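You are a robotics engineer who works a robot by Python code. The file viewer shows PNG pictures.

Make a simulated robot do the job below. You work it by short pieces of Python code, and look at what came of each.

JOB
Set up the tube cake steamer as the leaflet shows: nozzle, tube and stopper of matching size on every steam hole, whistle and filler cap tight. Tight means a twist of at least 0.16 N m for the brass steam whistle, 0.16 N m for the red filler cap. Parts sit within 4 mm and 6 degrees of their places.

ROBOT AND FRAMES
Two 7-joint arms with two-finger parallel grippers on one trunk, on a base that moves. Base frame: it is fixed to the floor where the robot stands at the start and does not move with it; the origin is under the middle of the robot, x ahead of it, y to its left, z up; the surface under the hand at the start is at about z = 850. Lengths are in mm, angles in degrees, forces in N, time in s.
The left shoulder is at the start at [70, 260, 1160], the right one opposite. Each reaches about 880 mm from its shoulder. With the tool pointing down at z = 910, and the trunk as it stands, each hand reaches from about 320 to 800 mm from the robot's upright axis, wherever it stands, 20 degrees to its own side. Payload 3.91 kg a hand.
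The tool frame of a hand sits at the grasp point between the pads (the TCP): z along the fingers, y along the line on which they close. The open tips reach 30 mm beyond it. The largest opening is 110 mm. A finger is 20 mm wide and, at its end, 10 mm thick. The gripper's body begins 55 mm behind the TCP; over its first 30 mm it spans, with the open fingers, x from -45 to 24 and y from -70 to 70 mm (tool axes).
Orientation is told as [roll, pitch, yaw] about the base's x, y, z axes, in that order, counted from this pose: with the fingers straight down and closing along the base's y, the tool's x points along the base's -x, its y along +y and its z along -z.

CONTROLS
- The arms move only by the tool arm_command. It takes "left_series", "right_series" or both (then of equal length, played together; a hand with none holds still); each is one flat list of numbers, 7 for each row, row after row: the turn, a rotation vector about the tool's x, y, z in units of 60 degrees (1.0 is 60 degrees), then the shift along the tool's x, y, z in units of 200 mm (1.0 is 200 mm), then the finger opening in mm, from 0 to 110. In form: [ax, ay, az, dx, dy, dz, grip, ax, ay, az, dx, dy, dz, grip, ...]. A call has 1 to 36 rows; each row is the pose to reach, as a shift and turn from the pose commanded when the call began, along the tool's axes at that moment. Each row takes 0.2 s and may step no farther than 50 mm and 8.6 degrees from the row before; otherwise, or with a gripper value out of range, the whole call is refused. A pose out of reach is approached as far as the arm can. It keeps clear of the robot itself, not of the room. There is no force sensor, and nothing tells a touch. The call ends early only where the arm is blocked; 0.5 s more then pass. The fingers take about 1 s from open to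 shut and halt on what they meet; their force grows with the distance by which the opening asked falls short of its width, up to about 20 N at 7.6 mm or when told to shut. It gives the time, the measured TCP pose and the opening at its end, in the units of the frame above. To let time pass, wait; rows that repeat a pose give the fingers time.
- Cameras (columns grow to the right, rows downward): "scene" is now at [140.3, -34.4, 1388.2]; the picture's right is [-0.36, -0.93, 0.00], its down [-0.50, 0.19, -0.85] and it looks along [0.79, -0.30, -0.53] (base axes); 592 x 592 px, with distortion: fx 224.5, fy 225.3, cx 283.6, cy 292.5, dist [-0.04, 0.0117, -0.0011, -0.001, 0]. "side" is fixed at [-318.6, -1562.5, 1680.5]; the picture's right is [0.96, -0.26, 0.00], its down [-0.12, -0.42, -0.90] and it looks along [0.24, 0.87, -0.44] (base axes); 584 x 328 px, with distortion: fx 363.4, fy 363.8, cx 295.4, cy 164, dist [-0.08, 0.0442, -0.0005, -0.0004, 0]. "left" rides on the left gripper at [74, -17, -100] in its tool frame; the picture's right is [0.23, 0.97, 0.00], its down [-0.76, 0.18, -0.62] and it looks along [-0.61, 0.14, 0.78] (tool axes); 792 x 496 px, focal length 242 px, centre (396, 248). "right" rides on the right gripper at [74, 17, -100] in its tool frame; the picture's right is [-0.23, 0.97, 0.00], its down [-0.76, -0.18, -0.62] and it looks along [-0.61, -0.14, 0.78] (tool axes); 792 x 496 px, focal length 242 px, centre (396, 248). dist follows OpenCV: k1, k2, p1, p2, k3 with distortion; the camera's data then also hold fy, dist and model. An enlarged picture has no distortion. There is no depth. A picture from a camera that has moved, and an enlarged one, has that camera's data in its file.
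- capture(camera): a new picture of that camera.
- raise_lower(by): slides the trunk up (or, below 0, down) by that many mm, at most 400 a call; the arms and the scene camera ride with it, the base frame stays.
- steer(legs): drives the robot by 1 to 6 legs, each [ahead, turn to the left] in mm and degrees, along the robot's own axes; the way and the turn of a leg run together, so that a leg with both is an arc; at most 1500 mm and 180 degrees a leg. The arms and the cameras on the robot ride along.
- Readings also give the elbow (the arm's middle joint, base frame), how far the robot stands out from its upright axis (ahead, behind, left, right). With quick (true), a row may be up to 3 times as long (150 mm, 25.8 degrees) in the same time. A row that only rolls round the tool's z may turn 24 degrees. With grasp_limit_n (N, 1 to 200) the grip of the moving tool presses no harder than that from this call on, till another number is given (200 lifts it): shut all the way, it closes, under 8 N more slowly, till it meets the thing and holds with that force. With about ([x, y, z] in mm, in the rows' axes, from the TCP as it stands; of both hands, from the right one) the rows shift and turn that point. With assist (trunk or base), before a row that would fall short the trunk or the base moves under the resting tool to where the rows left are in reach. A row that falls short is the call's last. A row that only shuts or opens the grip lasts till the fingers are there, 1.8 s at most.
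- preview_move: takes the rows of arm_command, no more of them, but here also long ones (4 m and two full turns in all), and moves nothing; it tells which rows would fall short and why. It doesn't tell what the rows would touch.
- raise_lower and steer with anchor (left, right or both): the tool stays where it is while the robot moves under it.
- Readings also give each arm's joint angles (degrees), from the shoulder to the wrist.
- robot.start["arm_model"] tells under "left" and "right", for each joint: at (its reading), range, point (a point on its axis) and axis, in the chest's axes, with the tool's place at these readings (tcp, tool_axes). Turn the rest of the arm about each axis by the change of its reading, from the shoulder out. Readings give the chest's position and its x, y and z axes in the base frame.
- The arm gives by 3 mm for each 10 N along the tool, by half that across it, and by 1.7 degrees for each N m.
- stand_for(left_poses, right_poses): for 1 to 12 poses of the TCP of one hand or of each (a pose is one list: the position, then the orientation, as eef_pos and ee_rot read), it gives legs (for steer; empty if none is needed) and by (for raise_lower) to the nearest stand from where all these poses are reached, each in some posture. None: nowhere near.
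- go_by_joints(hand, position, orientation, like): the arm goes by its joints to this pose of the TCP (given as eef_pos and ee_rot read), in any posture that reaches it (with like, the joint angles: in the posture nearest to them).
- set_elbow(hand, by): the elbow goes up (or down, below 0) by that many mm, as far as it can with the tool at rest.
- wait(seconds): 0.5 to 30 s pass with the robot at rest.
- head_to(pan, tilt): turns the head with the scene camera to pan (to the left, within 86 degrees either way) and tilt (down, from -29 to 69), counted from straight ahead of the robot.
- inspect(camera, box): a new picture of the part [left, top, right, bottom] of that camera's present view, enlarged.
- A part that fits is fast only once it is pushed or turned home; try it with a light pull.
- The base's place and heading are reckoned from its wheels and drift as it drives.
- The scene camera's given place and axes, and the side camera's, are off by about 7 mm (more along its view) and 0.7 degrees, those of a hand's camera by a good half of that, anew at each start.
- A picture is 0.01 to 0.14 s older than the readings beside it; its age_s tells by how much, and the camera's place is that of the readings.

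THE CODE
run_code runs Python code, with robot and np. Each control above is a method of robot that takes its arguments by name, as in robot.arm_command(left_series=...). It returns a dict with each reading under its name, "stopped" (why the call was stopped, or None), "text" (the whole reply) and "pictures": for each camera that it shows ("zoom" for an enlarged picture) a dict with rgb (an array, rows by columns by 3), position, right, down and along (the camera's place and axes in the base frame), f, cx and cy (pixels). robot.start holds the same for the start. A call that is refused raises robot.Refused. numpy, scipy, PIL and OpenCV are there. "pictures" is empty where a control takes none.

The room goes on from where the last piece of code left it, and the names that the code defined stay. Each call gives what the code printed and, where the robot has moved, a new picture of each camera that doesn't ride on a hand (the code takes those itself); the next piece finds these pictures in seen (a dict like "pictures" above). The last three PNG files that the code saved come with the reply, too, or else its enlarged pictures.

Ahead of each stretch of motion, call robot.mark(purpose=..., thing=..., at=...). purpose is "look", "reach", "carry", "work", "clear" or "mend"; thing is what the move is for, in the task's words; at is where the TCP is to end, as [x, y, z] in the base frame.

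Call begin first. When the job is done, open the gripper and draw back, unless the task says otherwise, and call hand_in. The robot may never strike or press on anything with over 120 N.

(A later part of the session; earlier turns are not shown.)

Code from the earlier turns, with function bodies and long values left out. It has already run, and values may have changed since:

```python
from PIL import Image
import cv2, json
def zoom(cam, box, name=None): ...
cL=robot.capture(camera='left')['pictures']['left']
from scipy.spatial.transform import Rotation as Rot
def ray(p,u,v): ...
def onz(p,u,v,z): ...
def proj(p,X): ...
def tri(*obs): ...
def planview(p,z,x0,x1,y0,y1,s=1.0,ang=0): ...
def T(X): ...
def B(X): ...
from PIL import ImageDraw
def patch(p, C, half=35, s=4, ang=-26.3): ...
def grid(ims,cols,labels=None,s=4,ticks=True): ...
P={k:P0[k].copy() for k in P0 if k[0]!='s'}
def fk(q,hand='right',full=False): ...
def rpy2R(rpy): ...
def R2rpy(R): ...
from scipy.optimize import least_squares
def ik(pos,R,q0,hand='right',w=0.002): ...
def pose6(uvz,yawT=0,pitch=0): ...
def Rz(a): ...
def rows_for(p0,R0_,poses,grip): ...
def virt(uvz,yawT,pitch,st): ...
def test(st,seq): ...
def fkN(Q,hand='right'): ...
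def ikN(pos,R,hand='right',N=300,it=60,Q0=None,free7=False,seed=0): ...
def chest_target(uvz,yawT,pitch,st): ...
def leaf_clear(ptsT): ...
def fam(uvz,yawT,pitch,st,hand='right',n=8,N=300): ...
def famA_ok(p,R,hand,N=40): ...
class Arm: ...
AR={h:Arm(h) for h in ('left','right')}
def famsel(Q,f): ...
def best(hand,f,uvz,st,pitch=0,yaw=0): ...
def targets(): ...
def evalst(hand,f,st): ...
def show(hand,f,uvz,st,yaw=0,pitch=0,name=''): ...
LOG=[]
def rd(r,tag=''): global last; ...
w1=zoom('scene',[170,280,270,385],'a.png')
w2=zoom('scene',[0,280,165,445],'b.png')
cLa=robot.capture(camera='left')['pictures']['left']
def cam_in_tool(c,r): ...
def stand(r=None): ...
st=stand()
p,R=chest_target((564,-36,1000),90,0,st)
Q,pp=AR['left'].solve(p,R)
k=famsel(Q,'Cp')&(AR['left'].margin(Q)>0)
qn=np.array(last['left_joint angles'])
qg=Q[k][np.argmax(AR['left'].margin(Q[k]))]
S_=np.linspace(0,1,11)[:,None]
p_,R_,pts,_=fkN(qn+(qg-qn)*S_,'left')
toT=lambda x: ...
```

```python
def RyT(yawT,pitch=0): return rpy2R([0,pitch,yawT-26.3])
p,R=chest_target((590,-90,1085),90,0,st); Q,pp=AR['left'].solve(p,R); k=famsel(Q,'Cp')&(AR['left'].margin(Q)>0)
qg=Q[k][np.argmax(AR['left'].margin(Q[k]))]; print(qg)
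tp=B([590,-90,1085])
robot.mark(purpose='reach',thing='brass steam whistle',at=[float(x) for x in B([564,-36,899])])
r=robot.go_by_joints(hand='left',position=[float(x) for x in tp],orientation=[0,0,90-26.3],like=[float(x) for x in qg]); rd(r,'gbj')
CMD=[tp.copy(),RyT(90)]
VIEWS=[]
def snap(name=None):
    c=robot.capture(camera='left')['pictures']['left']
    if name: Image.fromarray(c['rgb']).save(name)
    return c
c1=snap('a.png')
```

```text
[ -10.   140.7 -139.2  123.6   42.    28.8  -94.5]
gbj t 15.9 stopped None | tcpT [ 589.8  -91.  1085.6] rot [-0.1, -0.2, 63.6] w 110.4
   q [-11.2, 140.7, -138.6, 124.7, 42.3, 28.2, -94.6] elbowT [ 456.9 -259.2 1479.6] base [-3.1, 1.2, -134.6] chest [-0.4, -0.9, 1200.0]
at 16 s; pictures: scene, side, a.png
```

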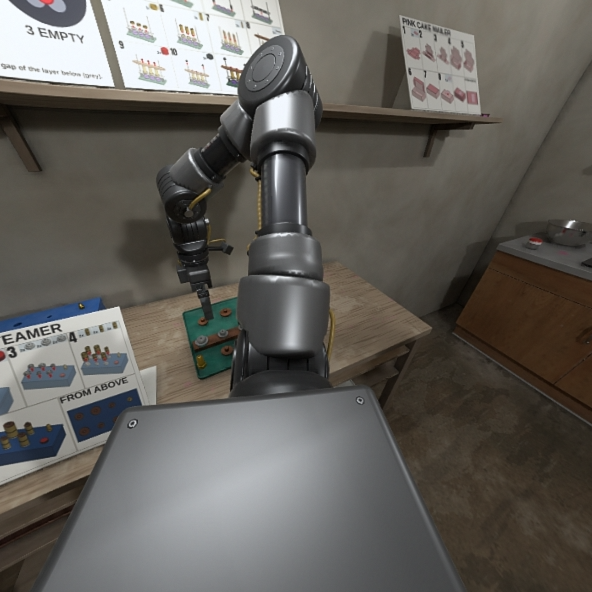

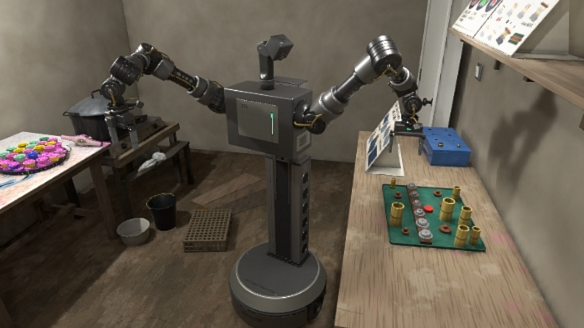

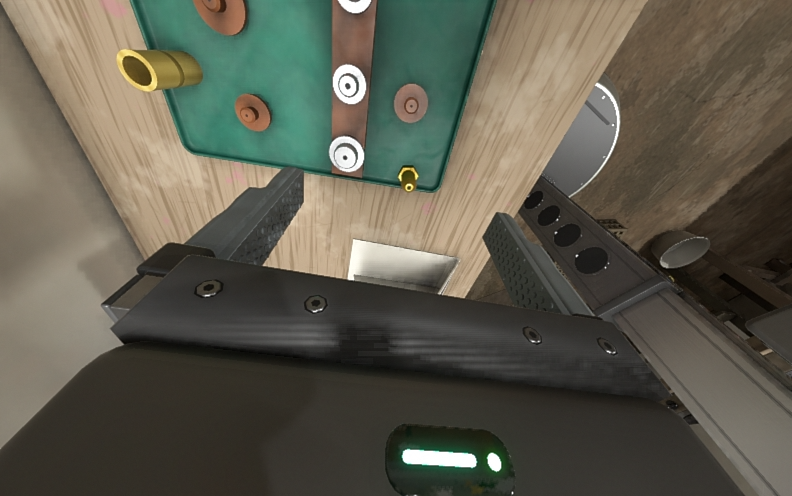

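```python
def zbox(cx,cy,k=6):
    w,h=792/k,496/k
    cx=np.clip(cx,w/2,792-w/2); cy=np.clip(cy,h/2,496-h/2)
    return [int(round(cx-w/2)),int(round(cy-h/2)),int(round(cx-w/2))+int(w),int(round(cy-h/2))+int(h)]
def hz(cx,cy,k=6,name=None): return zoom('left',zbox(cx,cy,k),name)
def darkblob(z,uv,rmax=60,amin=20,amax=6000):
    g=cv2.GaussianBlur(z['rgb'].astype(np.float32).max(2),(0,0),1.0)
    best=None
    for th in np.arange(25,170,6):
        n,lab,stt,cen=cv2.connectedComponentsWithStats((g<th).astype(np.uint8))
        for i in range(1,n):
            a=stt[i,4]
            if a<amin or a>amax: continue
            d=np.hypot(*(cen[i]-uv))
            if d>rmax: continue
            m=(lab==i).astype(np.uint8); cs,_=cv2.findContours(m,cv2.RETR_EXTERNAL,cv2.CHAIN_APPROX_NONE)
            if len(cs[0])<8: continue
            (ex,ey),(A_,B_),an=cv2.fitEllipse(cs[0]); fill=a/(np.pi*(A_+1)*(B_+1)/4)
            if abs(fill-1)>0.08 or min(A_,B_)/max(A_,B_)<0.3: continue
            ring=cv2.dilate(m,np.ones((9,9),np.uint8))-cv2.dilate(m,np.ones((5,5),np.uint8))
            out=np.percentile(g[ring>0],25); ins=np.median(g[m>0]); con=(out-ins)/(out+10)
            sc=con-0.3*abs(th-(out+ins)/2)/(out-ins+1)-0.002*d
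            if best is None or sc>best[0]: best=(sc,cen[i]+0.5,a)
    return best
def newview(tag,standid):
    c=snap(); v=dict(tag=tag,stand=standid,cam={k:c[k] for k in c if k!='rgb'},rgb=c['rgb'],cmd=(CMD[0].copy(),CMD[1].copy()),meas=(np.array(last['left_eef_pos']),rpy2R(last['left_ee_rot'])),w=last['left_width'],obs={},zooms={})
    VIEWS.append(v); return v
def norm(z,uv): return np.array([(uv[0]-z['cx'])/z['f'],(uv[1]-z['cy'])/z['f']])
def thumb(z,uv,half=70,mark=True,pts=None):
    I=Image.fromarray(z['rgb']).crop((int(uv[0])-half,int(uv[1])-half,int(uv[0])+half,int(uv[1])+half)).resize((280,280),Image.BICUBIC)
    d=ImageDraw.Draw(I); s=140/half; x=(uv[0]-int(uv[0])+half)*s; y=(uv[1]-int(uv[1])+half)*s
    if mark: d.line([(x-5,y),(x+5,y)],fill=(255,0,0)); d.line([(x,y-5),(x,y+5)],fill=(255,0,0))
    return np.array(I)
v1=newview('w_high',1)
ims=[];lab=[]
for k,uv in dict(wh=(409,187),nM1=(345,157),nS1=(347,86),sM1=(248,115),sM2=(412,105),sL1=(213,3)).items():
    z=hz(*uv); v1['zooms'][k]=z; g=norm(c1,uv)*z['f']+[z['cx'],z['cy']]
    b=darkblob(z,g,25); print(k,g,b and b[1:],proj(c1,P[k]),z['f'])
    if b: v1['obs'][k]=norm(z,b[1]); ims.append(thumb(z,b[1])); lab.append(k)
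grid(ims,6,lab,ticks=False).save('a.png')
f1=hz(280,200,5,'b.png'); f2=hz(520,245,5,'c.png')
print({k:f1[k] for k in ('f','cx','cy','position')},{k:f2[k] for k in ('f','cx','cy','position')})
```

```text
wh [396.  247.9] (array([396.8, 253. ]), np.int32(575)) [406.5 191.2] 1449.3
nM1 [395.9 247.9] (array([396.5, 253.3]), np.int32(670)) [344.7 162. ] 1449.3
nS1 [395.9 247.8] (array([400.6, 248.7]), np.int32(1140)) [347.8  94.1] 1449.3
sM1 [395.8 247.8] (array([388.1, 252.4]), np.int32(211)) [250.  120.5] 1449.3
sM2 [396.  247.8] (array([393. , 255.1]), np.int32(228)) [409.5 113. ] 1449.3
sL1 [395.8  17.7] None [220.6  12.4] 1449.3
{'f': 1210.2, 'cx': 977.2, 'cy': 491.0, 'position': array([ 471.2, -417.2, 1185.2])} {'f': 1210.2, 'cx': -225.3, 'cy': 265.5, 'position': array([ 471.2, -417.2, 1185.2])}
at 16 s; pictures: a.png, b.png, c.png
```

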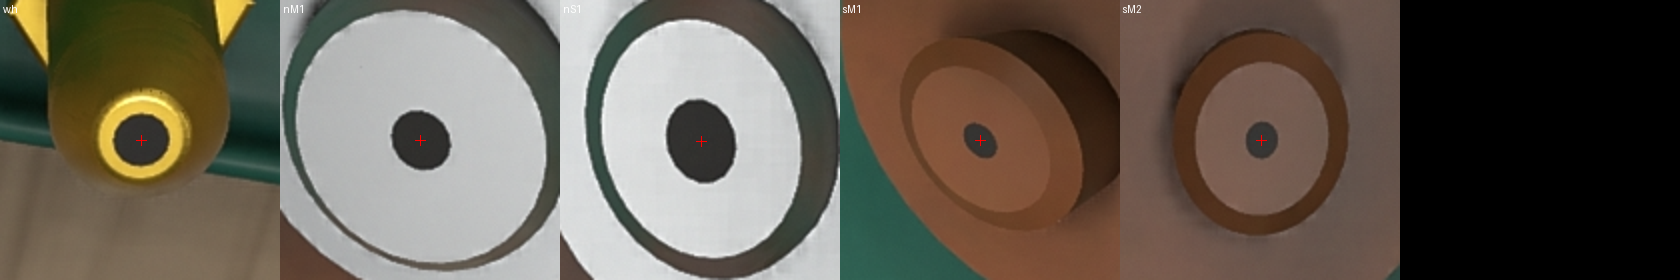

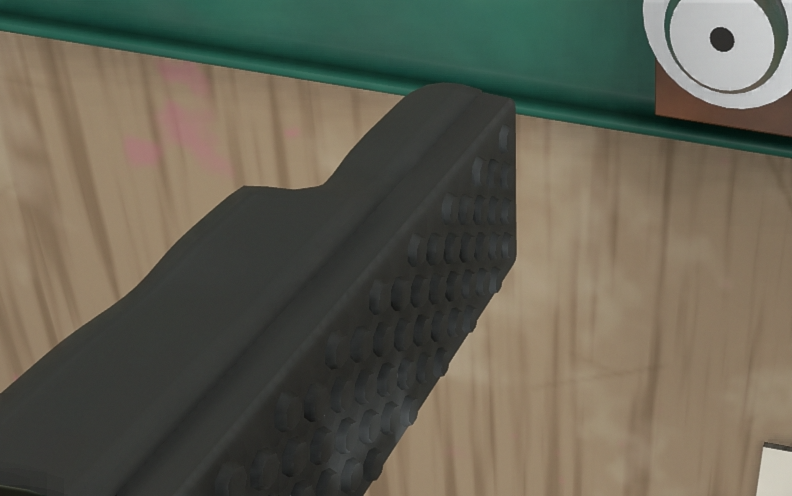

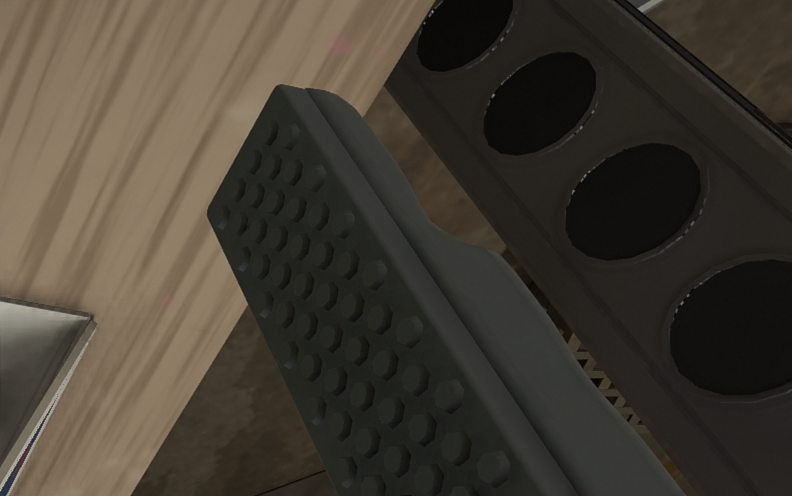

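```python
np.set_printoptions(precision=2)
tc,Rc_=cam_in_tool(c1,last); print(tc); 
def orth(M): U,_,Vt=np.linalg.svd(M); return U@Vt
al=np.array([-74,17,0.]); 
NOM_t=np.array([74,-17,-100.]); NOM_R=orth(np.mean([cam_in_tool(cL,robot.start)[1],cam_in_tool(cLa,LOG[2][1])[1],Rc_],0))
print(np.round(NOM_R,4).tolist())
FO=[((10,-55,30),norm(f1,(516,99))),((-10,-55,30),norm(f1,(517,262))),((10,55,30),norm(f2,(277,84))),((-10,55,30),norm(f2,(206,213)))]
def res(x):
    out=[]
    for X,n in FO:
        Y=NOM_R.T@(np.array(X)-NOM_t-x[:3]); out+=list((Y[:2]/Y[2]-n)*1210)
    return out
print(np.array(res(np.zeros(3)))); s=least_squares(res,np.zeros(3)); print(s.x,s.fun)
from scipy.spatial.transform import Slerp
def plan(wps,start=None,g0=None,acc=16.,rad=60):
    """wps: list of dict(p,R,g,v,r). returns list of (p,R,g) rows"""
    p0,R0_=start or CMD
    Ps=[p0]+[np.array(w['p'],float) for w in wps]; Rs=[R0_]
    for w in wps: Rs.append(w.get('R',Rs[-1]) if w.get('R') is not None else Rs[-1])
    Gs=[GRIP[0] if g0 is None else g0]
    for w in wps: Gs.append(w.get('g',Gs[-1]))
    n=len(wps); L=[np.linalg.norm(Ps[i+1]-Ps[i]) for i in range(n)]
    M=120; tt=np.linspace(0,n,n*M+1); seg=np.minimum(tt.astype(int),n-1); fr=tt-seg
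    PA=np.array(Ps); X=PA[seg]+(PA[seg+1]-PA[seg])*fr[:,None]
    for i in range(1,n):
        rr=wps[i-1].get('r',rad)
        if min(L[i-1],L[i])<1e-6 or rr<=0: continue
        a=min(rr/L[i-1],0.5 if i>1 else 0.9); b=min(rr/L[i],0.5 if i<n-1 else 0.9)
        A_=PA[i]+(PA[i-1]-PA[i])*a; B_=PA[i]+(PA[i+1]-PA[i])*b
        k=(tt>=i-a)&(tt<=i+b); u=np.where(tt[k]<i,0.5*(tt[k]-(i-a))/a,0.5+0.5*(tt[k]-i)/b)[:,None]
        X[k]=(1-u)**2*A_+2*u*(1-u)*PA[i]+u**2*B_
    sl=Slerp(np.arange(n+1),Rot.from_matrix(np.array(Rs))); RR=sl(tt)
    dx=np.linalg.norm(np.diff(X,axis=0),axis=1); da=np.degrees((RR[:-1].inv()*RR[1:]).magnitude())
    ds=np.maximum(np.maximum(dx,da*46/7.8),1e-4)
    vl=np.array([wps[i].get('v',46) for i in seg[:-1]],float)
    v=np.r_[0,np.minimum(vl[:-1],vl[1:]),0]
    for i in range(1,len(v)): v[i]=min(v[i],np.sqrt(v[i-1]**2+2*acc*ds[i-1]))
    for i in range(len(v)-2,-1,-1): v[i]=min(v[i],np.sqrt(v[i+1]**2+2*acc*ds[i]))
    tm=np.r_[0,np.cumsum(2*ds/(v[:-1]+v[1:]))]; N=max(1,int(np.ceil(tm[-1])))
    tr=np.interp(np.arange(1,N+1)*tm[-1]/N,tm,tt); tr[-1]=n
    Xr=np.stack([np.interp(tr,tt,X[:,j]) for j in range(3)],1); Rr=sl(np.clip(tr,0,n)).as_matrix(); Gr=np.interp(tr,np.arange(n+1),Gs)
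    return [(Xr[i],Rr[i],float(np.clip(Gr[i],0,110))) for i in range(N)]
GRIP=[110.]
def series(rows,start=None):
    p0,R0_=start or CMD
    return rows_for(p0,R0_,[(p,R) for p,R,g in rows],[g for p,R,g in rows])
def preview(rows):
    if len(rows)>36: rows=[rows[i] for i in np.linspace(0,len(rows)-1,36).round().astype(int)]
    return robot.preview_move(left_series=series(rows))['text']
def dev():
    p=np.array(last['left_eef_pos']); R=rpy2R(last['left_ee_rot'])
    return T(p-CMD[0]), T(np.degrees(Rot.from_matrix(R@CMD[1].T).as_rotvec()))
def run(rows,tag='',**kw):
    assert len(rows)<=36,len(rows)
    r=robot.arm_command(left_series=series(rows),**kw); rd(r,tag)
    CMD[0],CMD[1]=rows[-1][0].copy(),rows[-1][1].copy(); GRIP[0]=rows[-1][2]
    print('   rows',len(rows),'dev',*dev())
    if r['stopped']: raise RuntimeError('stopped: '+str(r['stopped'])+r['text'])
    return r
np.set_printoptions(precision=1)
W0=onz(c1,409.1,187.8,901); print(T(W0))
rows=plan([dict(p=B([565,-40,985]),g=60),dict(p=B([565,-38,955]),g=50)]); print(len(rows),preview(rows))
```

```text
[ 73.85 -17.8  -99.83]
[[0.2276, -0.7617, -0.6066], [0.9738, 0.1782, 0.1416], [0.0003, -0.6229, 0.7823]]
[ -0.27  42.71  -0.66  33.67 -55.98  25.71 -52.06  21.53]
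[-7.81 -1.75  5.59] [ 0.7  -2.4   0.27  2.37  1.6  -2.36 -2.88  2.86]
[562.1 -41.1 901. ]
6 every row is in reach
at 16 s; pictures: scene, side
```

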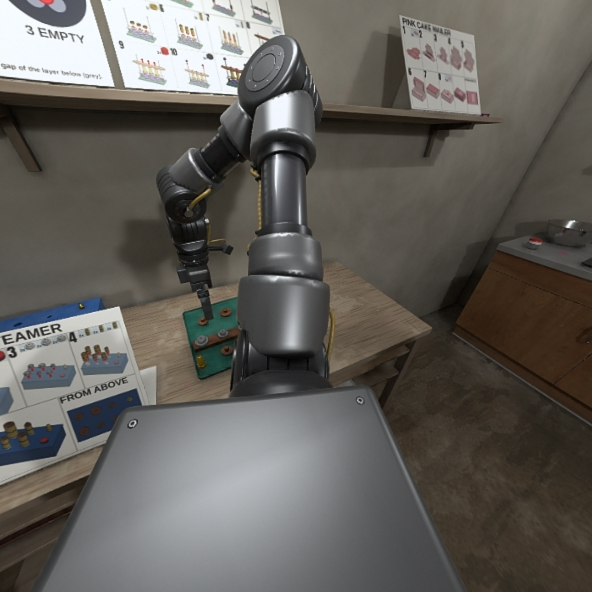

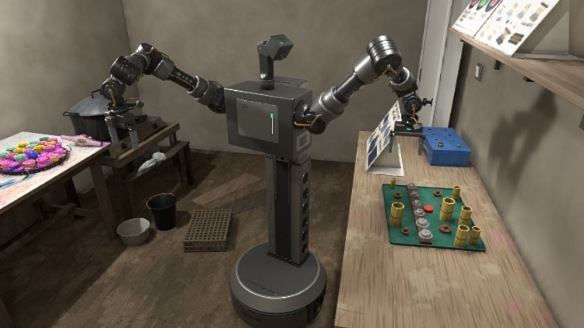

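```python
rows=plan([dict(p=B([564,-38,990]),R=RyT(118),g=55),dict(p=B([564,-38,950]),R=RyT(125),g=40)]); print(len(rows),preview(rows))
run(rows,'wh hover')
v2=newview('w_hover',1); Image.fromarray(v2['rgb']).save('a.png')
```

```text
8 every row is in reach
wh hover t 18.3 stopped None | tcpT [565.6 -36.8 950. ] rot [0.1, 0.0, 98.8] w 40.4
   q [15.7, 130.6, -147.1, 127.8, 28.1, 6.7, -71.3] elbowT [ 537.2 -157.7 1414. ] base [-3.1, 1.2, -134.6] chest [-0.7, -0.8, 1199.3]
    left joints allow a turn about the tool's z of [100.0, -240.0]
   rows 8 dev [1.6 1.2 0. ] [-0.1  0.1  0.1]
at 18 s; pictures: scene, side, a.png
```

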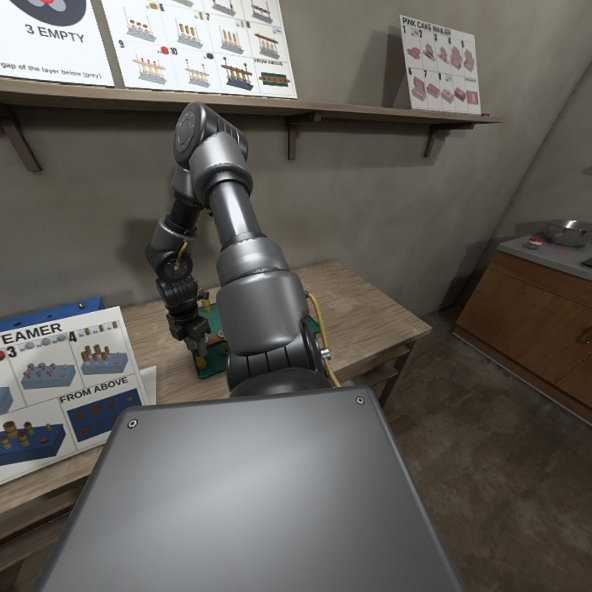

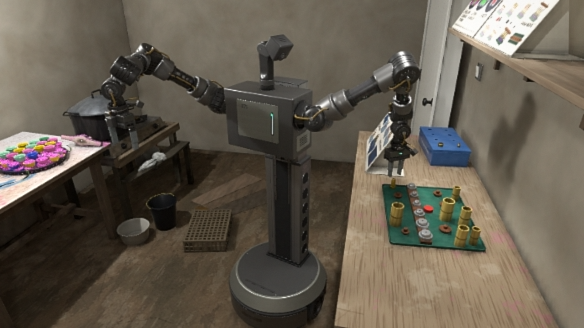

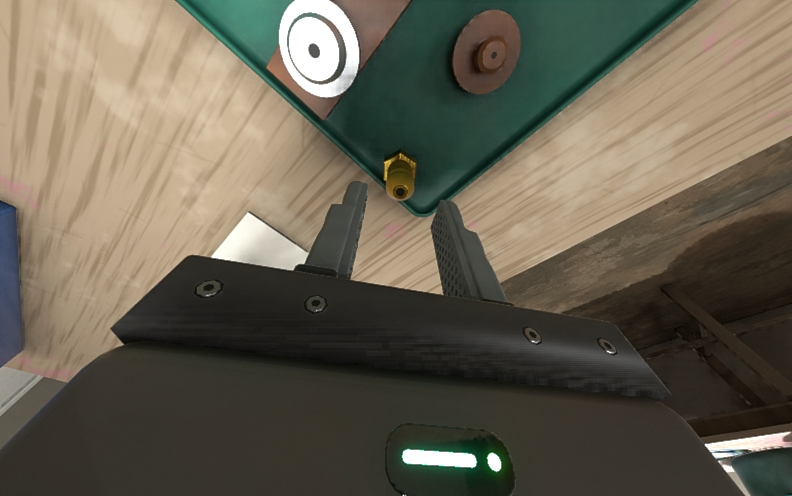

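```python
def measure(v,feats,rmax=30,k=6,show=None):
    ims=[];lab=[]
    for nm,uv in feats.items():
        z=hz(*uv,k); v['zooms'][nm]=z; g=norm(v['cam'],uv)*z['f']+[z['cx'],z['cy']]
        b=darkblob(z,g,rmax)
        if b: v['obs'][nm]=norm(z,b[1]); ims.append(thumb(z,b[1])); lab.append(nm)
        else: print('miss',nm); ims.append(thumb(z,g,mark=False)); lab.append(nm+' miss')
    if show: grid(ims,min(6,len(ims)),lab,ticks=False).save(show)
measure(v2,dict(wh=(399,191),nM1=(314,50),sM2=(494,55)),show='a.png')
f3=hz(400,195,6,'b.png')
for v in VIEWS:
    c=v['cam']; Rcam=orth(np.c_[c['right'],c['down'],c['along']]); Rt=Rcam@NOM_R.T; pt=c['position']-Rt@NOM_t
    np.set_printoptions(precision=2)
    print(v['tag'],'cam-derived - cmd',pt-v['cmd'][0],np.degrees(Rot.from_matrix(Rt@v['cmd'][1].T).as_rotvec()),'meas - cmd',v['meas'][0]-v['cmd'][0],np.degrees(Rot.from_matrix(v['meas'][1]@v['cmd'][1].T).as_rotvec()))
print([snap()['position'] for i in range(2)])
```

```text
w_high cam-derived - cmd [ 0.02 -0.89  0.51] [ 0.2  -0.18 -0.02] meas - cmd [-0.65 -0.8   0.6 ] [ 0.13 -0.18 -0.1 ]
w_hover cam-derived - cmd [1.66 0.08 0.49] [-0.07  0.15  0.08] meas - cmd [1.92 0.36 0.  ] [-0.02  0.1   0.1 ]
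[array([ 518.8, -354.3, 1050.5]), array([ 518.8, -354.3, 1050.5])]
at 18 s; pictures: a.png, b.png
```

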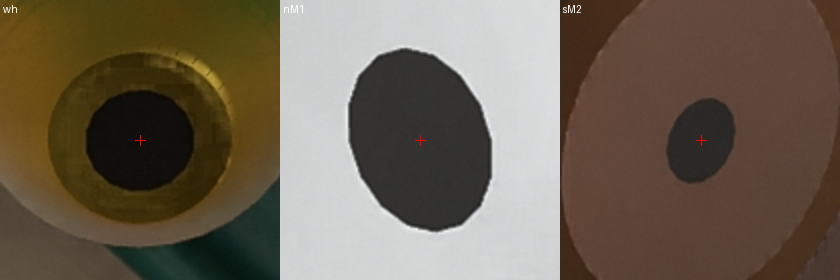

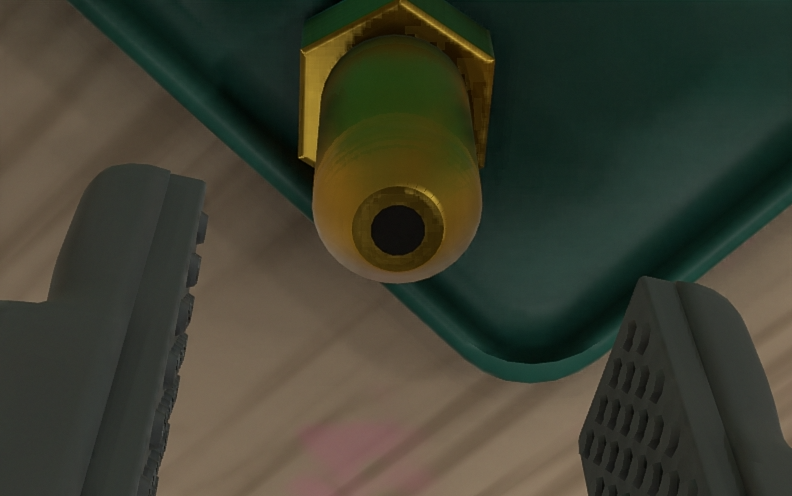

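```python
FO=[((1,-1),110.4,norm(f1,(516,99))),((-1,-1),110.4,norm(f1,(517,262))),((1,1),110.4,norm(f2,(277,84))),((-1,1),110.4,norm(f2,(206,213))),
    ((1,-1),40.4,norm(f3,(207,181))),((1,1),40.4,norm(f3,(640,276))),((-1,1),40.4,norm(f3,(578,440)))]
def toolpose(c):
    Rcam=orth(np.c_[c['right'],c['down'],c['along']]); Rt=Rcam@NOM_R.T
    return np.array(c['position'])-Rt@NOM_t, Rt
HE=dict(t=NOM_t.copy(),R=NOM_R.copy())
MAP={k:P[k].copy() for k in P}      # world
STD={1:np.zeros(3)}                 # stand id -> (dx,dy,dyaw): world = Rz(dyaw)@(odo-c)+c+(dx,dy)
STC={1:np.zeros(3)}
def o2w(s,p,R=None,d=None):
    d=STD[s] if d is None else d; M=Rz(d[2]); q=(np.array(p)-STC[s])@M.T+STC[s]+[d[0],d[1],0]
    return q if R is None else (q,M@R)
def w2o(s,p):
    d=STD[s]; return (np.array(p)-STC[s]-[d[0],d[1],0])@Rz(d[2])+STC[s]
from scipy.sparse import lil_matrix
def ba(verbose=True,sp=0.3,sr=0.05):
    Vs=[v for v in VIEWS if v['obs']]
    names=sorted({k for v in Vs for k in v['obs']}); sids=sorted({v['stand'] for v in Vs}-{1})
    ni={k:9+3*i for i,k in enumerate(names)}; o=9+3*len(names); si={s:o+3*i for i,s in enumerate(sids)}; o+=3*len(sids)
    x0=np.zeros(o+6*len(Vs)); x0[:3]=HE['t']-NOM_t; x0[3:6]=np.degrees(Rot.from_matrix(NOM_R.T@HE['R']).as_rotvec())
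    for k in names: x0[ni[k]:ni[k]+3]=MAP[k]
    for s in sids: x0[si[s]:si[s]+3]=STD[s]
    TP=[toolpose(v['cam']) for v in Vs]; M0={k:MAP[k].copy() for k in names}
    def f(x,info=False):
        t=NOM_t+x[:3]; R=NOM_R@Rot.from_rotvec(np.radians(x[3:6])).as_matrix()
        out=[x[:3]/6,x[3:6]/0.5,x[6:9]/[0.4,0.3,0.4]]; inf=[]
        for (sx,sy),w,n in FO:
            Y=R.T@(np.array([sx*(10+x[6]),sy*(w/2+0.8+x[7]),30+x[8]])-t); out.append((Y[:2]/Y[2]-n)*1449/3.)
        for k in names: out.append((x[ni[k]:ni[k]+3]-M0[k])/[30,30,8])
        for s in sids: out.append(x[si[s]:si[s]+3]/[20,20,2])
        dR=Rot.from_rotvec(np.radians(x[o:].reshape(-1,6)[:,3:])).as_matrix()
        for i,v in enumerate(Vs):
            e=x[o+6*i:o+6*i+6]; out.append(e/[sp,sp,sp,sr,sr,sr]); s=v['stand']
            p,Rt=o2w(s,TP[i][0]+e[:3],dR[i]@TP[i][1],x[si[s]:si[s]+3] if s!=1 else np.zeros(3))
            ks=list(v['obs']); Y=(np.array([x[ni[k]:ni[k]+3] for k in ks])-p-Rt@t)@(Rt@R)
            rr=(Y[:,:2]/Y[:,2:]-np.array([v['obs'][k] for k in ks]))*1449; out.append(rr.ravel()/1.0)
            if info: inf.append((v['tag'],e,dict(zip(ks,np.linalg.norm(rr,axis=1).round(1).tolist()))))
        return inf if info else np.concatenate(out)
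    s_=least_squares(f,x0,loss='soft_l1',f_scale=2.5,x_scale='jac',max_nfev=30); x=s_.x
    sd=np.sqrt(np.diag(np.linalg.inv(s_.jac.T@s_.jac)))
    HE['t']=NOM_t+x[:3]; HE['R']=NOM_R@Rot.from_rotvec(np.radians(x[3:6])).as_matrix()
    for k in names: MAP[k]=x[ni[k]:ni[k]+3].copy()
    for s in sids: STD[s]=x[si[s]:si[s]+3].copy()
    for i,v in enumerate(Vs): v['e']=x[o+6*i:o+6*i+6].copy()
    if verbose:
        print('cost',round(s_.cost,1),'HE',x[:6],'sd',sd[:6],'finger',x[6:9])
        for k in names:
            if verbose is True or k in verbose: print('  ',k,T(MAP[k]),sd[ni[k]:ni[k]+3])
        for s in sids[-2:]: print('   stand',s,STD[s],sd[si[s]:si[s]+3])
        for a in f(x,True)[-4:]: print('  ',*a)
ba()
```

```text
cost 2.3 HE [-7.25 -0.7   2.61  0.42 -0.42 -0.02] sd [0.57 0.5  0.76 0.18 0.18 0.14] finger [-0.21  0.07 -0.  ]
   nM1 [648.3  -52.72 892.72] [0.58 0.56 1.87]
   nS1 [ 652.64 -124.24  891.21] [1.59 0.62 7.99]
   sM1 [762.04 -69.86 879.94] [4.71 0.81 7.91]
   sM2 [ 584.92 -120.65  883.4 ] [0.43 0.48 1.13]
   wh [566.26 -37.54 902.28] [0.39 0.73 1.51]
   w_high [ 0.03 -0.08 -0.02 -0.01 -0.   -0.  ] {'wh': 0.2, 'nM1': 0.1, 'nS1': 0.0, 'sM1': 0.0, 'sM2': 0.0}
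   w_hover [-0.03  0.08  0.02  0.    0.    0.  ] {'wh': 0.1, 'nM1': 0.0, 'sM2': 0.0}
at 18 s; pictures: none, as the robot has not moved
```

```python
CUR=[1]
def camW(v,z=None):
    """calibrated world camera dict for view v (z: zoom dict for intrinsics)"""
    p,Rt=toolpose(v['cam']); e=v.get('e',np.zeros(6))
    p,Rt=o2w(v['stand'],p+e[:3],Rot.from_rotvec(np.radians(e[3:])).as_matrix()@Rt)
    R=Rt@HE['R']; z=z or v['cam']
    return dict(position=p+Rt@HE['t'],right=R[:,0],down=R[:,1],along=R[:,2],f=z['f'],cx=z['cx'],cy=z['cy'],rgb=z.get('rgb',v['rgb']))
def camT(z):
    R=HE['R']; return dict(position=HE['t'],right=R[:,0],down=R[:,1],along=R[:,2],f=z['f'],cx=z['cx'],cy=z['cy'],rgb=z.get('rgb'))
def actual(v):
    p,Rt=toolpose(v['cam']); e=v.get('e',np.zeros(6)); return p+e[:3],Rot.from_rotvec(np.radians(e[3:])).as_matrix()@Rt
cw=camW(v2,f3)
for z in (862,864,866,868): print(z,[round(float(np.linalg.norm((onz(cw,*uv,z)-MAP['wh'])[:2])),1) for uv in [(401,2),(302,48),(298,158),(494,57),(484,166)]])
off=actual(v2)[0]-CMD[0]; print(off)
tg=MAP['wh'].copy(); tg[2]=899; tg-=off*[1,1,0]
rows=plan([dict(p=tg+[0,0,25],g=34,v=25),dict(p=tg,g=30,v=18)]); rows.append((tg,rows[-1][1],0))
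print(len(rows),preview(rows))
run(rows,'wh grasp')
v3=newview('w_grip',1); g3_=hz(400,225,4,'a.png')
```

```text
862 [11.8, 13.4, 15.4, 13.6, 15.4]
864 [12.4, 13.6, 14.9, 13.7, 14.7]
866 [13.0, 13.8, 14.4, 13.8, 14.1]
868 [13.7, 14.1, 13.9, 14.0, 13.5]
[1.63 0.16 0.51]
5 every row is in reach
wh grasp t 20.0 stopped None | tcpT [562.69 -38.92 898.7 ] rot [-0.1, -0.1, 98.8] w 18.1
   q [30.1, 131.3, -146.3, 126.2, 15.0, -0.1, -71.2] elbowT [ 552.39 -108.37 1391.  ] base [-3.1, 1.2, -134.6] chest [0.5, 0.4, 1197.3]
    left joints allow a turn about the tool's z of [100.0, -240.0]
   rows 5 dev [-2.18 -0.51 -0.3 ] [ 0.14 -0.02  0.1 ]
at 20 s; pictures: scene, side, a.png
```

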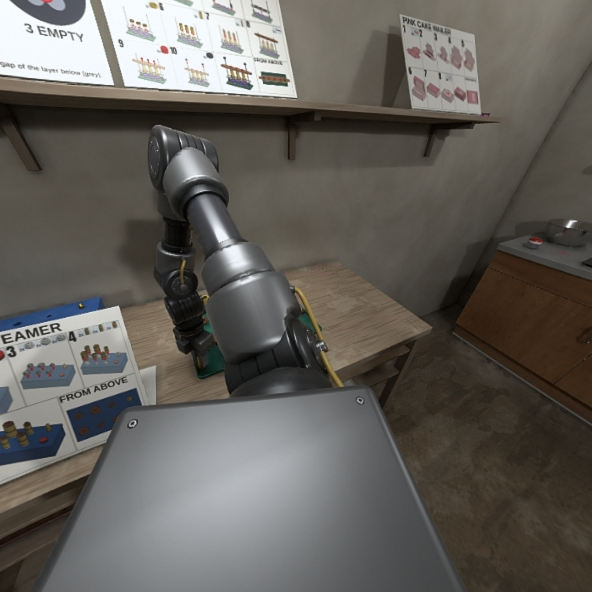

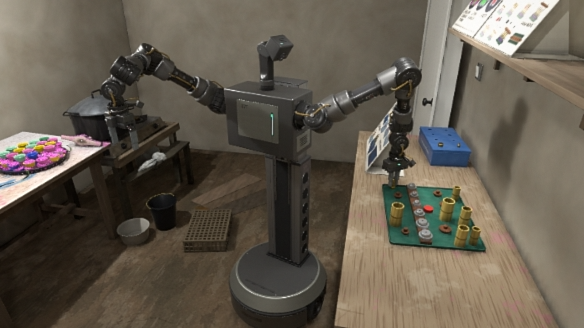

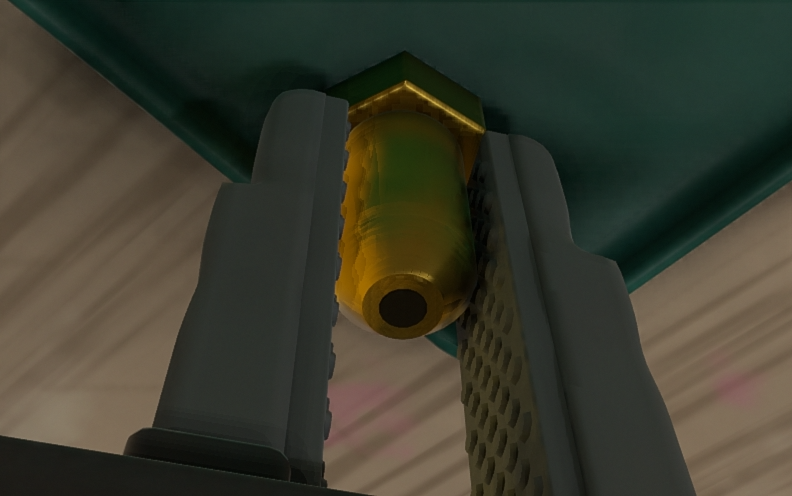

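```python
Image.fromarray(v3['rgb']).save('a.png')
def report(v):
    p,R=actual(v); print(v['tag'],'cam-derived - cmd',T(p-v['cmd'][0]),T(np.degrees(Rot.from_matrix(R@v['cmd'][1].T).as_rotvec())),'| meas - cmd',T(v['meas'][0]-v['cmd'][0]))
for v in VIEWS: report(v)
b=darkblob(g3_,np.array([403,308.]),30); print(b)
ct=camT(g3_)
def onaxis(c,uv,axis,val):
    o,d=ray(c,*uv); return o+d*(val-o[axis])/d[axis]
pz=actual(v3)[0][2]
print('top',onaxis(ct,b[1],2,pz-902.3),onaxis(ct,b[1],1,0))
print('hex vertex',onaxis(ct,(406,82),2,pz-868),onaxis(ct,(485,131),2,pz-868),[onaxis(ct,(405,50),2,pz-z) for z in (852,854,856)])
```

```text
w_high cam-derived - cmd [ 0.48 -0.85  0.49] [ 0.25 -0.07 -0.02] | meas - cmd [-0.23 -1.01  0.6 ]
w_hover cam-derived - cmd [1.39 0.87 0.51] [-0.12  0.1   0.09] | meas - cmd [1.56 1.17 0.  ]
w_grip cam-derived - cmd [-2.16 -1.9   0.36] [ 0.21 -0.13  0.14] | meas - cmd [-2.18 -0.51 -0.3 ]
(np.float64(0.5466467596142833), array([403.57, 308.39]), np.int32(1453))
top [-0.2  -0.03 -2.94] [-0.32  0.   -2.77]
hex vertex [13.71 -2.63 31.36] [ 9.06 10.29 31.36] [array([12.12, -2.15, 47.36]), array([12.87, -2.37, 45.36]), array([13.63, -2.58, 43.36])]
at 20 s; pictures: a.png
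```

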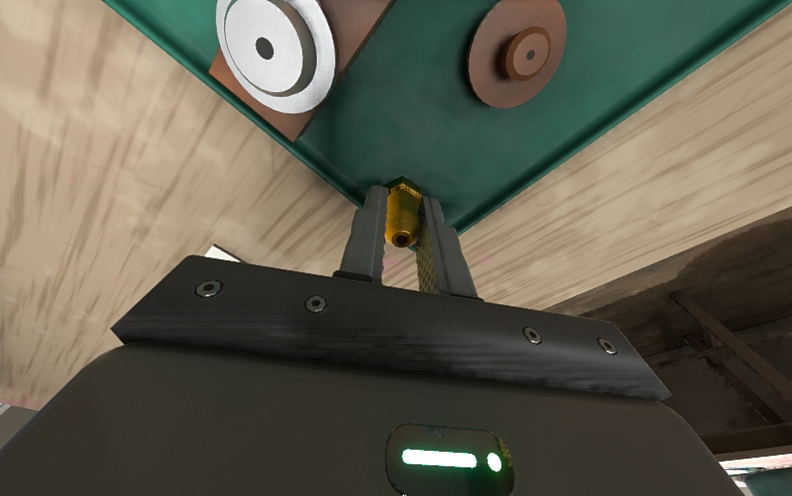

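```python
measure(v3,dict(nM1=(265,48),sM2=(530,55)))
ba()
st=stand()
out=np.array([st[0],st[1],0])+Rz(st[2])@[0,785,1035]; print(out)
robot.mark(purpose='carry',thing='brass steam whistle',at=[float(x) for x in B([914,310,1000])])
rows=plan([dict(p=CMD[0]+[0,0,75],g=0,v=40,r=50),dict(p=B(out),R=RyT(106.7),g=0)],g0=0); print(len(rows),preview(rows))
run(rows,'wh out')
v4=newview('w_out',1); Image.fromarray(v4['rgb']).save('a.png'); report(v4)
```

```text
miss nM1
cost 4.3 HE [-7.38 -1.18  2.74  0.41 -0.25  0.05] sd [0.53 0.44 0.76 0.15 0.16 0.13] finger [-0.22  0.05 -0.  ]
   nM1 [647.74 -52.99 893.29] [0.51 0.49 1.86]
   nS1 [ 652.23 -124.21  891.21] [1.56 0.57 7.99]
   sM1 [761.28 -69.88 879.91] [4.67 0.74 7.91]
   sM2 [ 584.61 -120.75  884.19] [0.42 0.41 1.08]
   wh [565.94 -37.81 902.67] [0.36 0.67 1.5 ]
   w_high [ 0.08 -0.1  -0.06 -0.01 -0.01 -0.  ] {'wh': 0.4, 'nM1': 0.1, 'nS1': 0.0, 'sM1': 0.0, 'sM2': 0.2}
   w_hover [-0.45  0.06  0.19 -0.    0.01 -0.01] {'wh': 0.2, 'nM1': 0.0, 'sM2': 0.4}
   w_grip [ 0.33  0.04 -0.13  0.01 -0.    0.01] {'sM2': 0.2}
[ 741.99 -246.78 1035.  ]
11 every row is in reach
wh out t 22.9 stopped None | tcpT [ 743.16 -248.33 1035.3 ] rot [0.1, -0.3, 80.6] w 18.1
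   q [1.9, 132.6, -103.7, 90.9, 10.7, 41.9, -56.9] elbowT [ 511.18 -230.36 1430.1 ] base [-3.1, 1.2, -134.6] chest [0.6, 0.6, 1197.3]
    left joints allow a turn about the tool's z of [140.0, -270.0]
   rows 11 dev [ 1.17 -1.55  0.3 ] [0.26 0.18 0.2 ]
w_out cam-derived - cmd [ 1.06 -1.24  0.01] [0.3  0.1  0.17] | meas - cmd [ 1.17 -1.55  0.3 ]
at 23 s; pictures: scene, side, a.png
```

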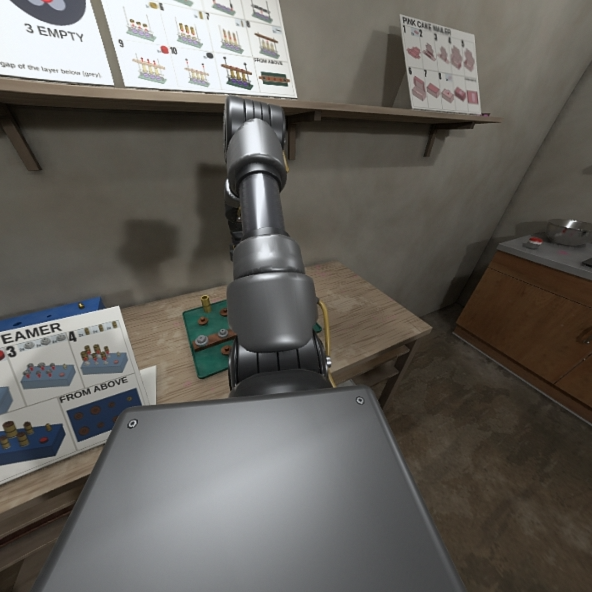

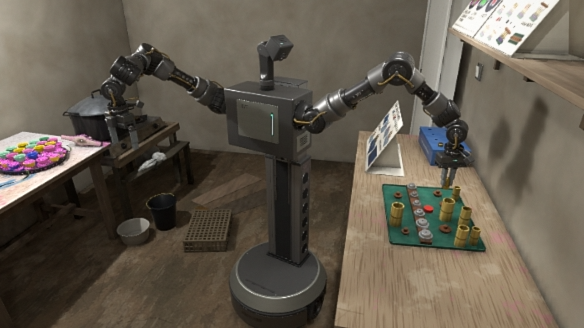

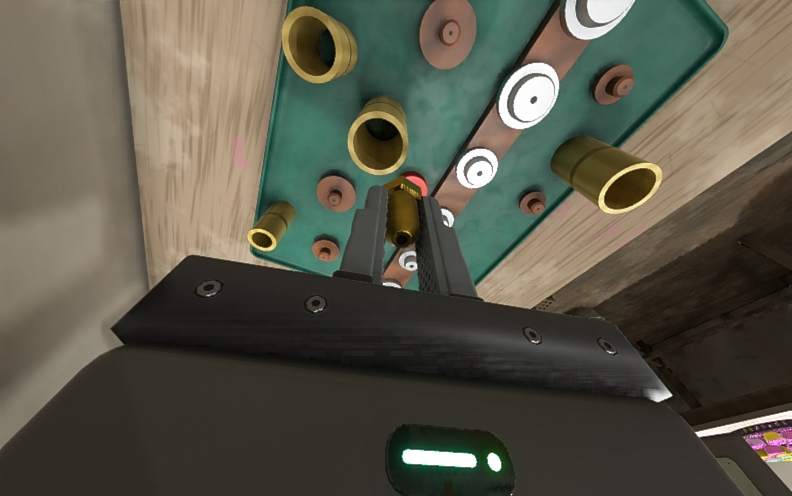

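```python
import functools
_db=darkblob
def darkblob(z,uv,rmax=60): return _db(z,uv,rmax,20,40000)
from scipy.ndimage import map_coordinates, gaussian_filter1d, gaussian_filter
def circlefit(c,C,r,win=3.0,pol=0,arc=None,ax=None,iters=3,chan=None):
    """fit horizontal circle (centre C, radius r) to edges in picture c. pol=+1: brighter outward; 0 any. arc: list of (a0,a1) in degrees of frame"""
    img=c['rgb'].astype(np.float32); img=np.log(img+12)
    C=np.array(C,float).copy(); an=np.radians(np.arange(0,360,3.))
    if arc: an=np.array([a for a in an if any((np.degrees(a)-a0)%360<=(a1-a0)%360 for a0,a1 in arc)])
    D=np.c_[np.cos(an),np.sin(an),0*an]; rng=np.random.default_rng(0)
    for it in range(iters):
        w=win if it==0 else min(win,0.9); rs=np.arange(-w-0.4,w+0.401,0.05)
        X=C+D[:,None]*(r+rs)[None,:,None]; uv=proj(c,X.reshape(-1,3))-0.5
        pr=np.stack([map_coordinates(img[...,k],[uv[:,1],uv[:,0]],order=1,cval=np.nan) for k in range(3)],-1).reshape(len(an),len(rs),3)
        g=gaussian_filter1d(pr,3,axis=1,order=1)
        sc=np.linalg.norm(g,axis=2) if pol==0 else pol*g.mean(2)
        sc=np.nan_to_num(sc,nan=-1)[:,8:-8]; j=sc.argmax(1); ok=(sc.max(1)>0.003)&(j>0)&(j<sc.shape[1]-1)
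        E=(C+D*(r+rs[8:-8][j])[:,None])[ok,:2]
        if len(E)<10: return None
        best=None
        for k in range(150):
            S=E[rng.choice(len(E),3,replace=False)]
            try: s=np.linalg.solve(np.c_[2*S,np.ones(3)],(S**2).sum(1))
            except: continue
            rr=np.sqrt(max(s[2]+s[:2]@s[:2],0)); inl=np.abs(np.linalg.norm(E-s[:2],axis=1)-rr)<0.2
            if abs(rr-r)<1.2 and (best is None or inl.sum()>best.sum()): best=inl
        if best is None: return None
        S=E[best]; m=S.mean(0); s=np.linalg.lstsq(np.c_[2*(S-m),np.ones(len(S))],((S-m)**2).sum(1),rcond=None)[0]
        C[:2]=s[:2]+m; r=np.sqrt(s[2]+s[:2]@s[:2])
    return C,r,best.sum()/len(an),S
def drawfit(c,C,r,S=None,size=280):
    an=np.radians(np.arange(0,360,10.)); uv=proj(c,C+r*np.c_[np.cos(an),np.sin(an),0*an]); m=uv.mean(0); h=np.abs(uv-m).max()*1.35
    I=Image.fromarray(c['rgb']).transform((size,size),Image.EXTENT,(m[0]-h,m[1]-h,m[0]+h,m[1]+h),Image.BICUBIC); d=ImageDraw.Draw(I)
    for q in (uv-m+h)*size/(2*h): d.ellipse([q[0]-1,q[1]-1,q[0]+1,q[1]+1],fill=(255,0,0))
    return np.array(I)
RIN=dict(S=11,M=15,L=19)
def zoomfor(v,X,rad):
    c=camW(v); an=np.radians(np.arange(0,360,30.)); uv=proj(c,X+rad*np.c_[np.cos(an),np.sin(an),0*an])
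    lo,hi=uv.min(0),uv.max(0); k=float(np.clip(min(792/(hi[0]-lo[0]),496/(hi[1]-lo[1])),1.5,6))
    return hz(*((lo+hi)/2),k)
def mcirc(v,nm,r,pol,win=4,C=None,arc=None,store=True):
    C=MAP[nm] if C is None else C
    z=zoomfor(v,C,r+win+2); v['zooms'][nm]=z; c=camW(v,z); f=circlefit(c,C,r,win,pol,arc)
    if f is None: print('miss',nm); return drawfit(c,C,r)
    print('  ',nm,T(f[0]),'r %.2f inl %.2f'%f[1:3])
    if store and f[2]>0.35: v['obs'][nm]=norm(z,proj(c,f[0]))
    v.setdefault('fit',{})[nm]=f[:2]
    return drawfit(c,f[0],f[1])
def mdot(v,nm,rmax=45):
    uv=proj(camW(v),MAP[nm]); z=hz(*uv); v['zooms'][nm]=z; g=norm(v['cam'],uv)*z['f']+[z['cx'],z['cy']]
    b=darkblob(z,g,rmax)
    if not b: print('miss',nm); return thumb(z,g,mark=False)
    v['obs'][nm]=norm(z,b[1]); print('  ',nm,'off px',b[1]-g); return thumb(z,b[1])
ims=[];lab=[]
for k in ('nS1','nM2','nL1','sL1','sL2','sM1','sS1','sS2'): ims.append(mdot(v4,k,60)); lab.append(k)
for k in ('tS1','tM1','tL1','tL2'): ims.append(mcirc(v4,k,RIN[k[1]],1,6)); lab.append(k)
grid(ims,6,lab,ticks=False).save('a.png')
```

```text
nS1 off px [1.08 1.77]
   nM2 off px [ -2.07 -23.23]
   nL1 off px [  6.07 -40.54]
   sL1 off px [-40.57 -24.03]
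   sL2 off px [ -7.73 -38.09]
   sM1 off px [5.43 7.39]
   sS1 off px [  5.19 -13.23]
   sS2 off px [ 11.4  -32.96]
   tS1 [830.21 -93.7  916.95] r 11.00 inl 1.00
   tM1 [ 830.62 -283.03  925.76] r 15.24 inl 1.00
   tL1 [ 765.73 -252.87  936.68] r 19.24 inl 1.00
   tL2 [ 563.79 -327.98  939.12] r 19.03 inl 1.00
at 23 s; pictures: a.png
```

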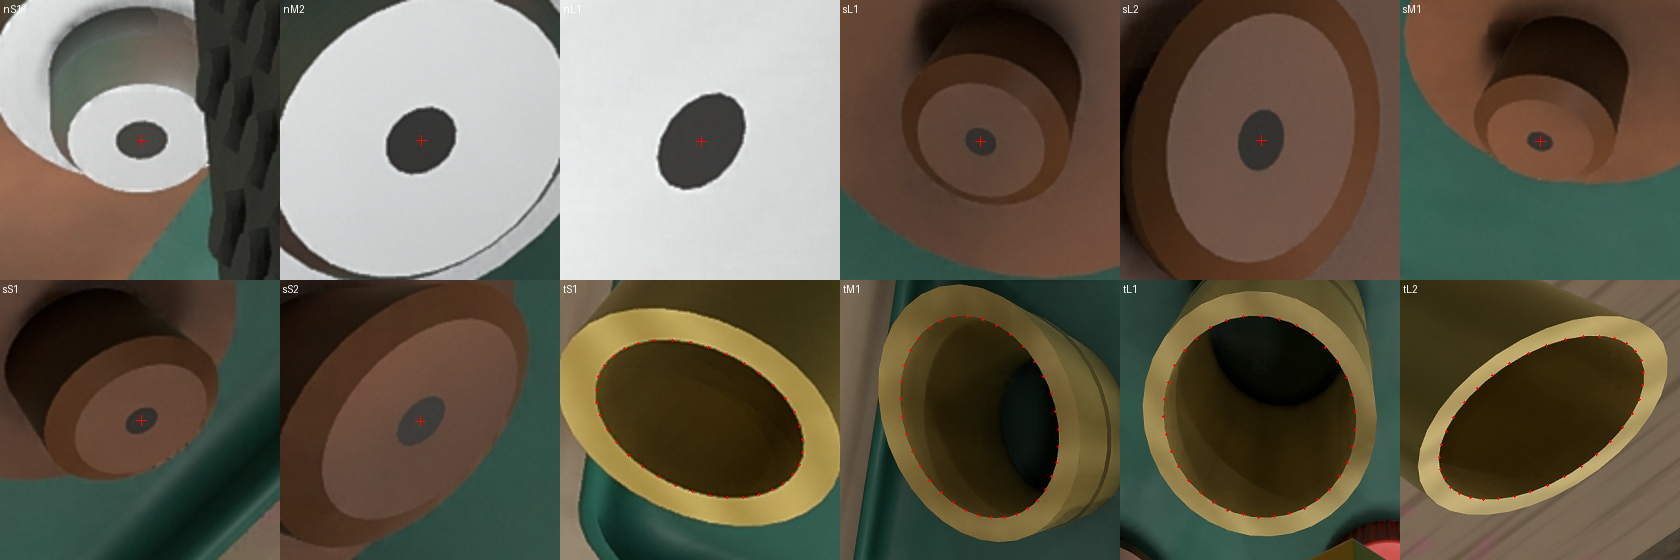

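```python
ba()
def cmd_in_robot():
    x,y,h=last['robot x, y, heading']; M=Rz(h); return M.T@(CMD[0]-[x,y,0]),M.T@CMD[1]
def drive(legs,tag='drive'):
    pr,Rr=cmd_in_robot()
    r=robot.steer(legs=legs); rd(r,tag)
    x,y,h=r['robot x, y, heading']; M=Rz(h); CMD[0]=M@pr+[x,y,0]; CMD[1]=M@Rr
    s=max(STD)+1; STC[s]=np.array([x,y,0.]); c=o2w(CUR[0],STC[s]); STD[s]=np.r_[(c-STC[s])[:2],STD[CUR[0]][2]]; CUR[0]=s
    print('   stand',np.array(stand()),'dev',*dev())
    return r
drive([[-215,0],[-97,18.2]])
v5=newview('st_first',CUR[0]); Image.fromarray(v5['rgb']).save('a.png'); report(v5)
```

```text
cost 4.7 HE [-7.33 -1.17  2.79  0.38 -0.26  0.06] sd [0.5  0.39 0.74 0.14 0.13 0.12] finger [-0.21  0.05 -0.  ]
   nL1 [ 664.05 -339.65  890.93] [3.95 0.89 7.93]
   nM1 [647.7  -53.03 893.38] [0.5  0.45 1.85]
   nM2 [ 660.18 -267.64  891.51] [3.01 2.96 7.92]
   nS1 [ 652.08 -124.27  891.9 ] [0.36 0.47 1.09]
   sL1 [ 778.27 -158.42  881.02] [2.1  4.27 7.9 ]
   sL2 [ 750.78 -340.1   879.09] [1.39 0.79 7.99]
   sM1 [759.78 -70.76 882.67] [0.53 0.57 1.18]
   sM2 [ 584.58 -120.72  884.23] [0.39 0.4  1.07]
   sS1 [ 566.09 -267.7   880.89] [5.47 4.09 7.8 ]
   sS2 [ 598.87 -386.68  881.68] [6.25 0.64 7.83]
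   tL1 [ 765.74 -252.83  936.68] [0.6  2.29 7.98]
   tL2 [ 563.67 -327.88  939.03] [8.12 3.11 7.66]
   tM1 [ 830.6  -283.02  925.84] [2.23 0.54 7.98]
   tS1 [830.25 -93.83 917.17] [5.08 6.13 7.72]
   wh [565.95 -37.82 902.72] [0.36 0.67 1.49]
   w_high [ 0.07 -0.12 -0.11 -0.01 -0.   -0.  ] {'wh': 0.5, 'nM1': 0.1, 'nS1': 0.1, 'sM1': 0.2, 'sM2': 0.1}
   w_hover [-0.45  0.06  0.2  -0.    0.01 -0.01] {'wh': 0.2, 'nM1': 0.0, 'sM2': 0.4}
   w_grip [ 0.32  0.06 -0.13  0.01 -0.    0.01] {'sM2': 0.2}
   w_out [ 0.02 -0.    0.04  0.   -0.   -0.  ] {'nS1': 0.2, 'nM2': 0.0, 'nL1': 0.0, 'sL1': 0.0, 'sL2': 0.0, 'sM1': 0.3, 'sS1': 0.0, 'sS2': 0.0, 'tS1': 0.0, 'tM1': 0.0, 'tL1': 0.0, 'tL2': 0.0}
drive t 26.2 stopped None | tcpT [ 866.21  289.01 1035.9 ] rot [0.1, -0.3, 98.8] w 18.1
   q [1.9, 132.7, -103.7, 90.8, 10.7, 41.9, -57.0] elbowT [ 641.97  238.75 1431.9 ] base [202.3, 226.8, -116.3] chest [203.8, 225.7, 1198.7]
   stand [  80.87  292.96  -90.   1198.7 ] dev [ 0.34 -3.95  0.9 ] [0.19 0.25 0.1 ]
st_first cam-derived - cmd [-0.73 -2.81  0.15] [ 0.29  0.19 -0.01] | meas - cmd [ 0.34 -3.95  0.9 ]
at 26 s; pictures: scene, side, a.png
```

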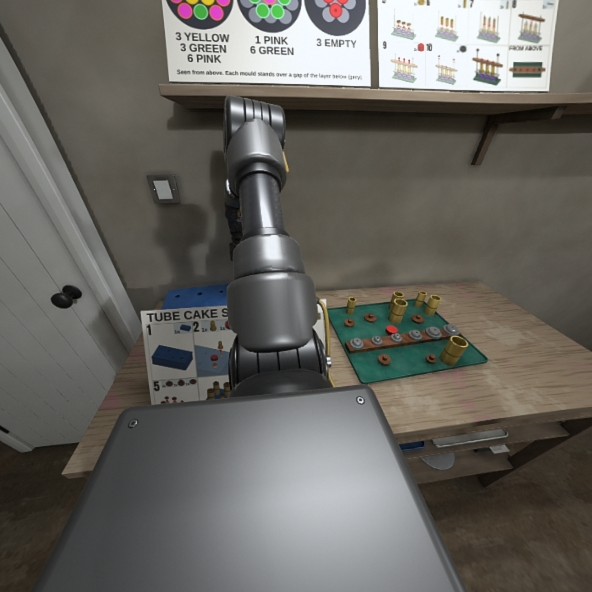

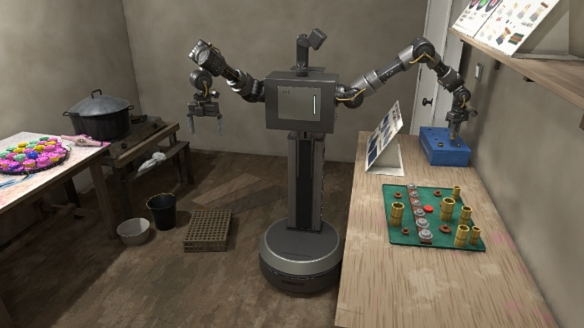

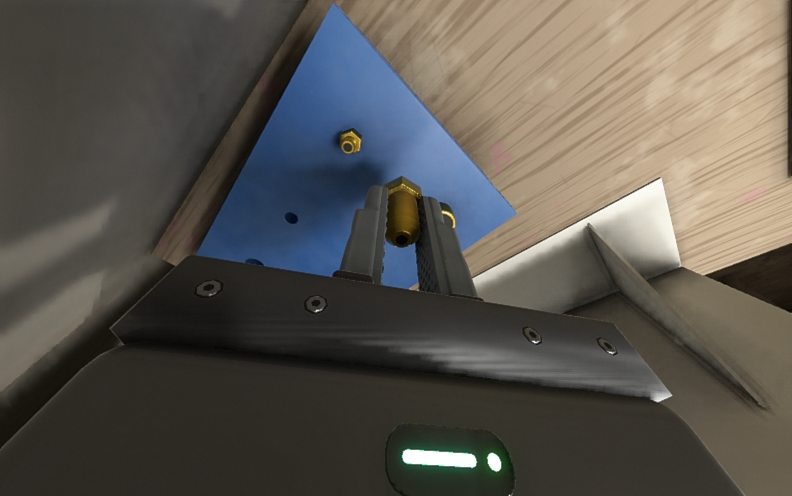

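```python
def resync(va,vb):
    # keep the tracking offset of view va (before a drive) for view vb (after)
    pa,Ra=toolpose(va['cam']); pb,Rb=toolpose(vb['cam']); M=Rb@Ra.T; yaw=np.degrees(np.arctan2(M[1,0],M[0,0])); M=Rz(yaw)
    CMD[0]=pb+M@(va['cmd'][0]-pa); CMD[0][2]=va['cmd'][0][2]; CMD[1]=M@va['cmd'][1]; vb['cmd']=(CMD[0].copy(),CMD[1].copy())
resync(v4,v5); report(v5)
s1=hz(349,143,6,'a.png'); s2=hz(285,225,6,'b.png'); s3=hz(310,60,3,'c.png')
c=camW(v5)
for z in (938,941,944): print(z,'corners',T(onz(c,335,4,z)),T(onz(c,515,213,z)),'B3',T(onz(c,292,218,z)))
print('table back edge',T(onz(c,306,0,850)),T(onz(c,150,252,850)))
print('leaflet base',T(onz(c,661,179,851)))
```

```text
st_first cam-derived - cmd [ 1.39 -0.85  0.15] [0.29 0.19 0.17] | meas - cmd [ 2.46 -1.98  0.9 ]
938 corners [959.68 256.38 938.  ] [762.32 240.62 938.  ] B3 [896.31 397.92 938.  ]
941 corners [959.04 256.21 941.  ] [764.74 240.69 941.  ] B3 [896.65 395.56 941.  ]
944 corners [958.41 256.04 944.  ] [767.16 240.77 944.  ] B3 [897.  393.2 944. ]
table back edge [995.81 277.22 850.  ] [996.94 680.54 850.  ]
leaflet base [619.48  87.16 851.  ]
at 26 s; pictures: a.png, b.png, c.png
```

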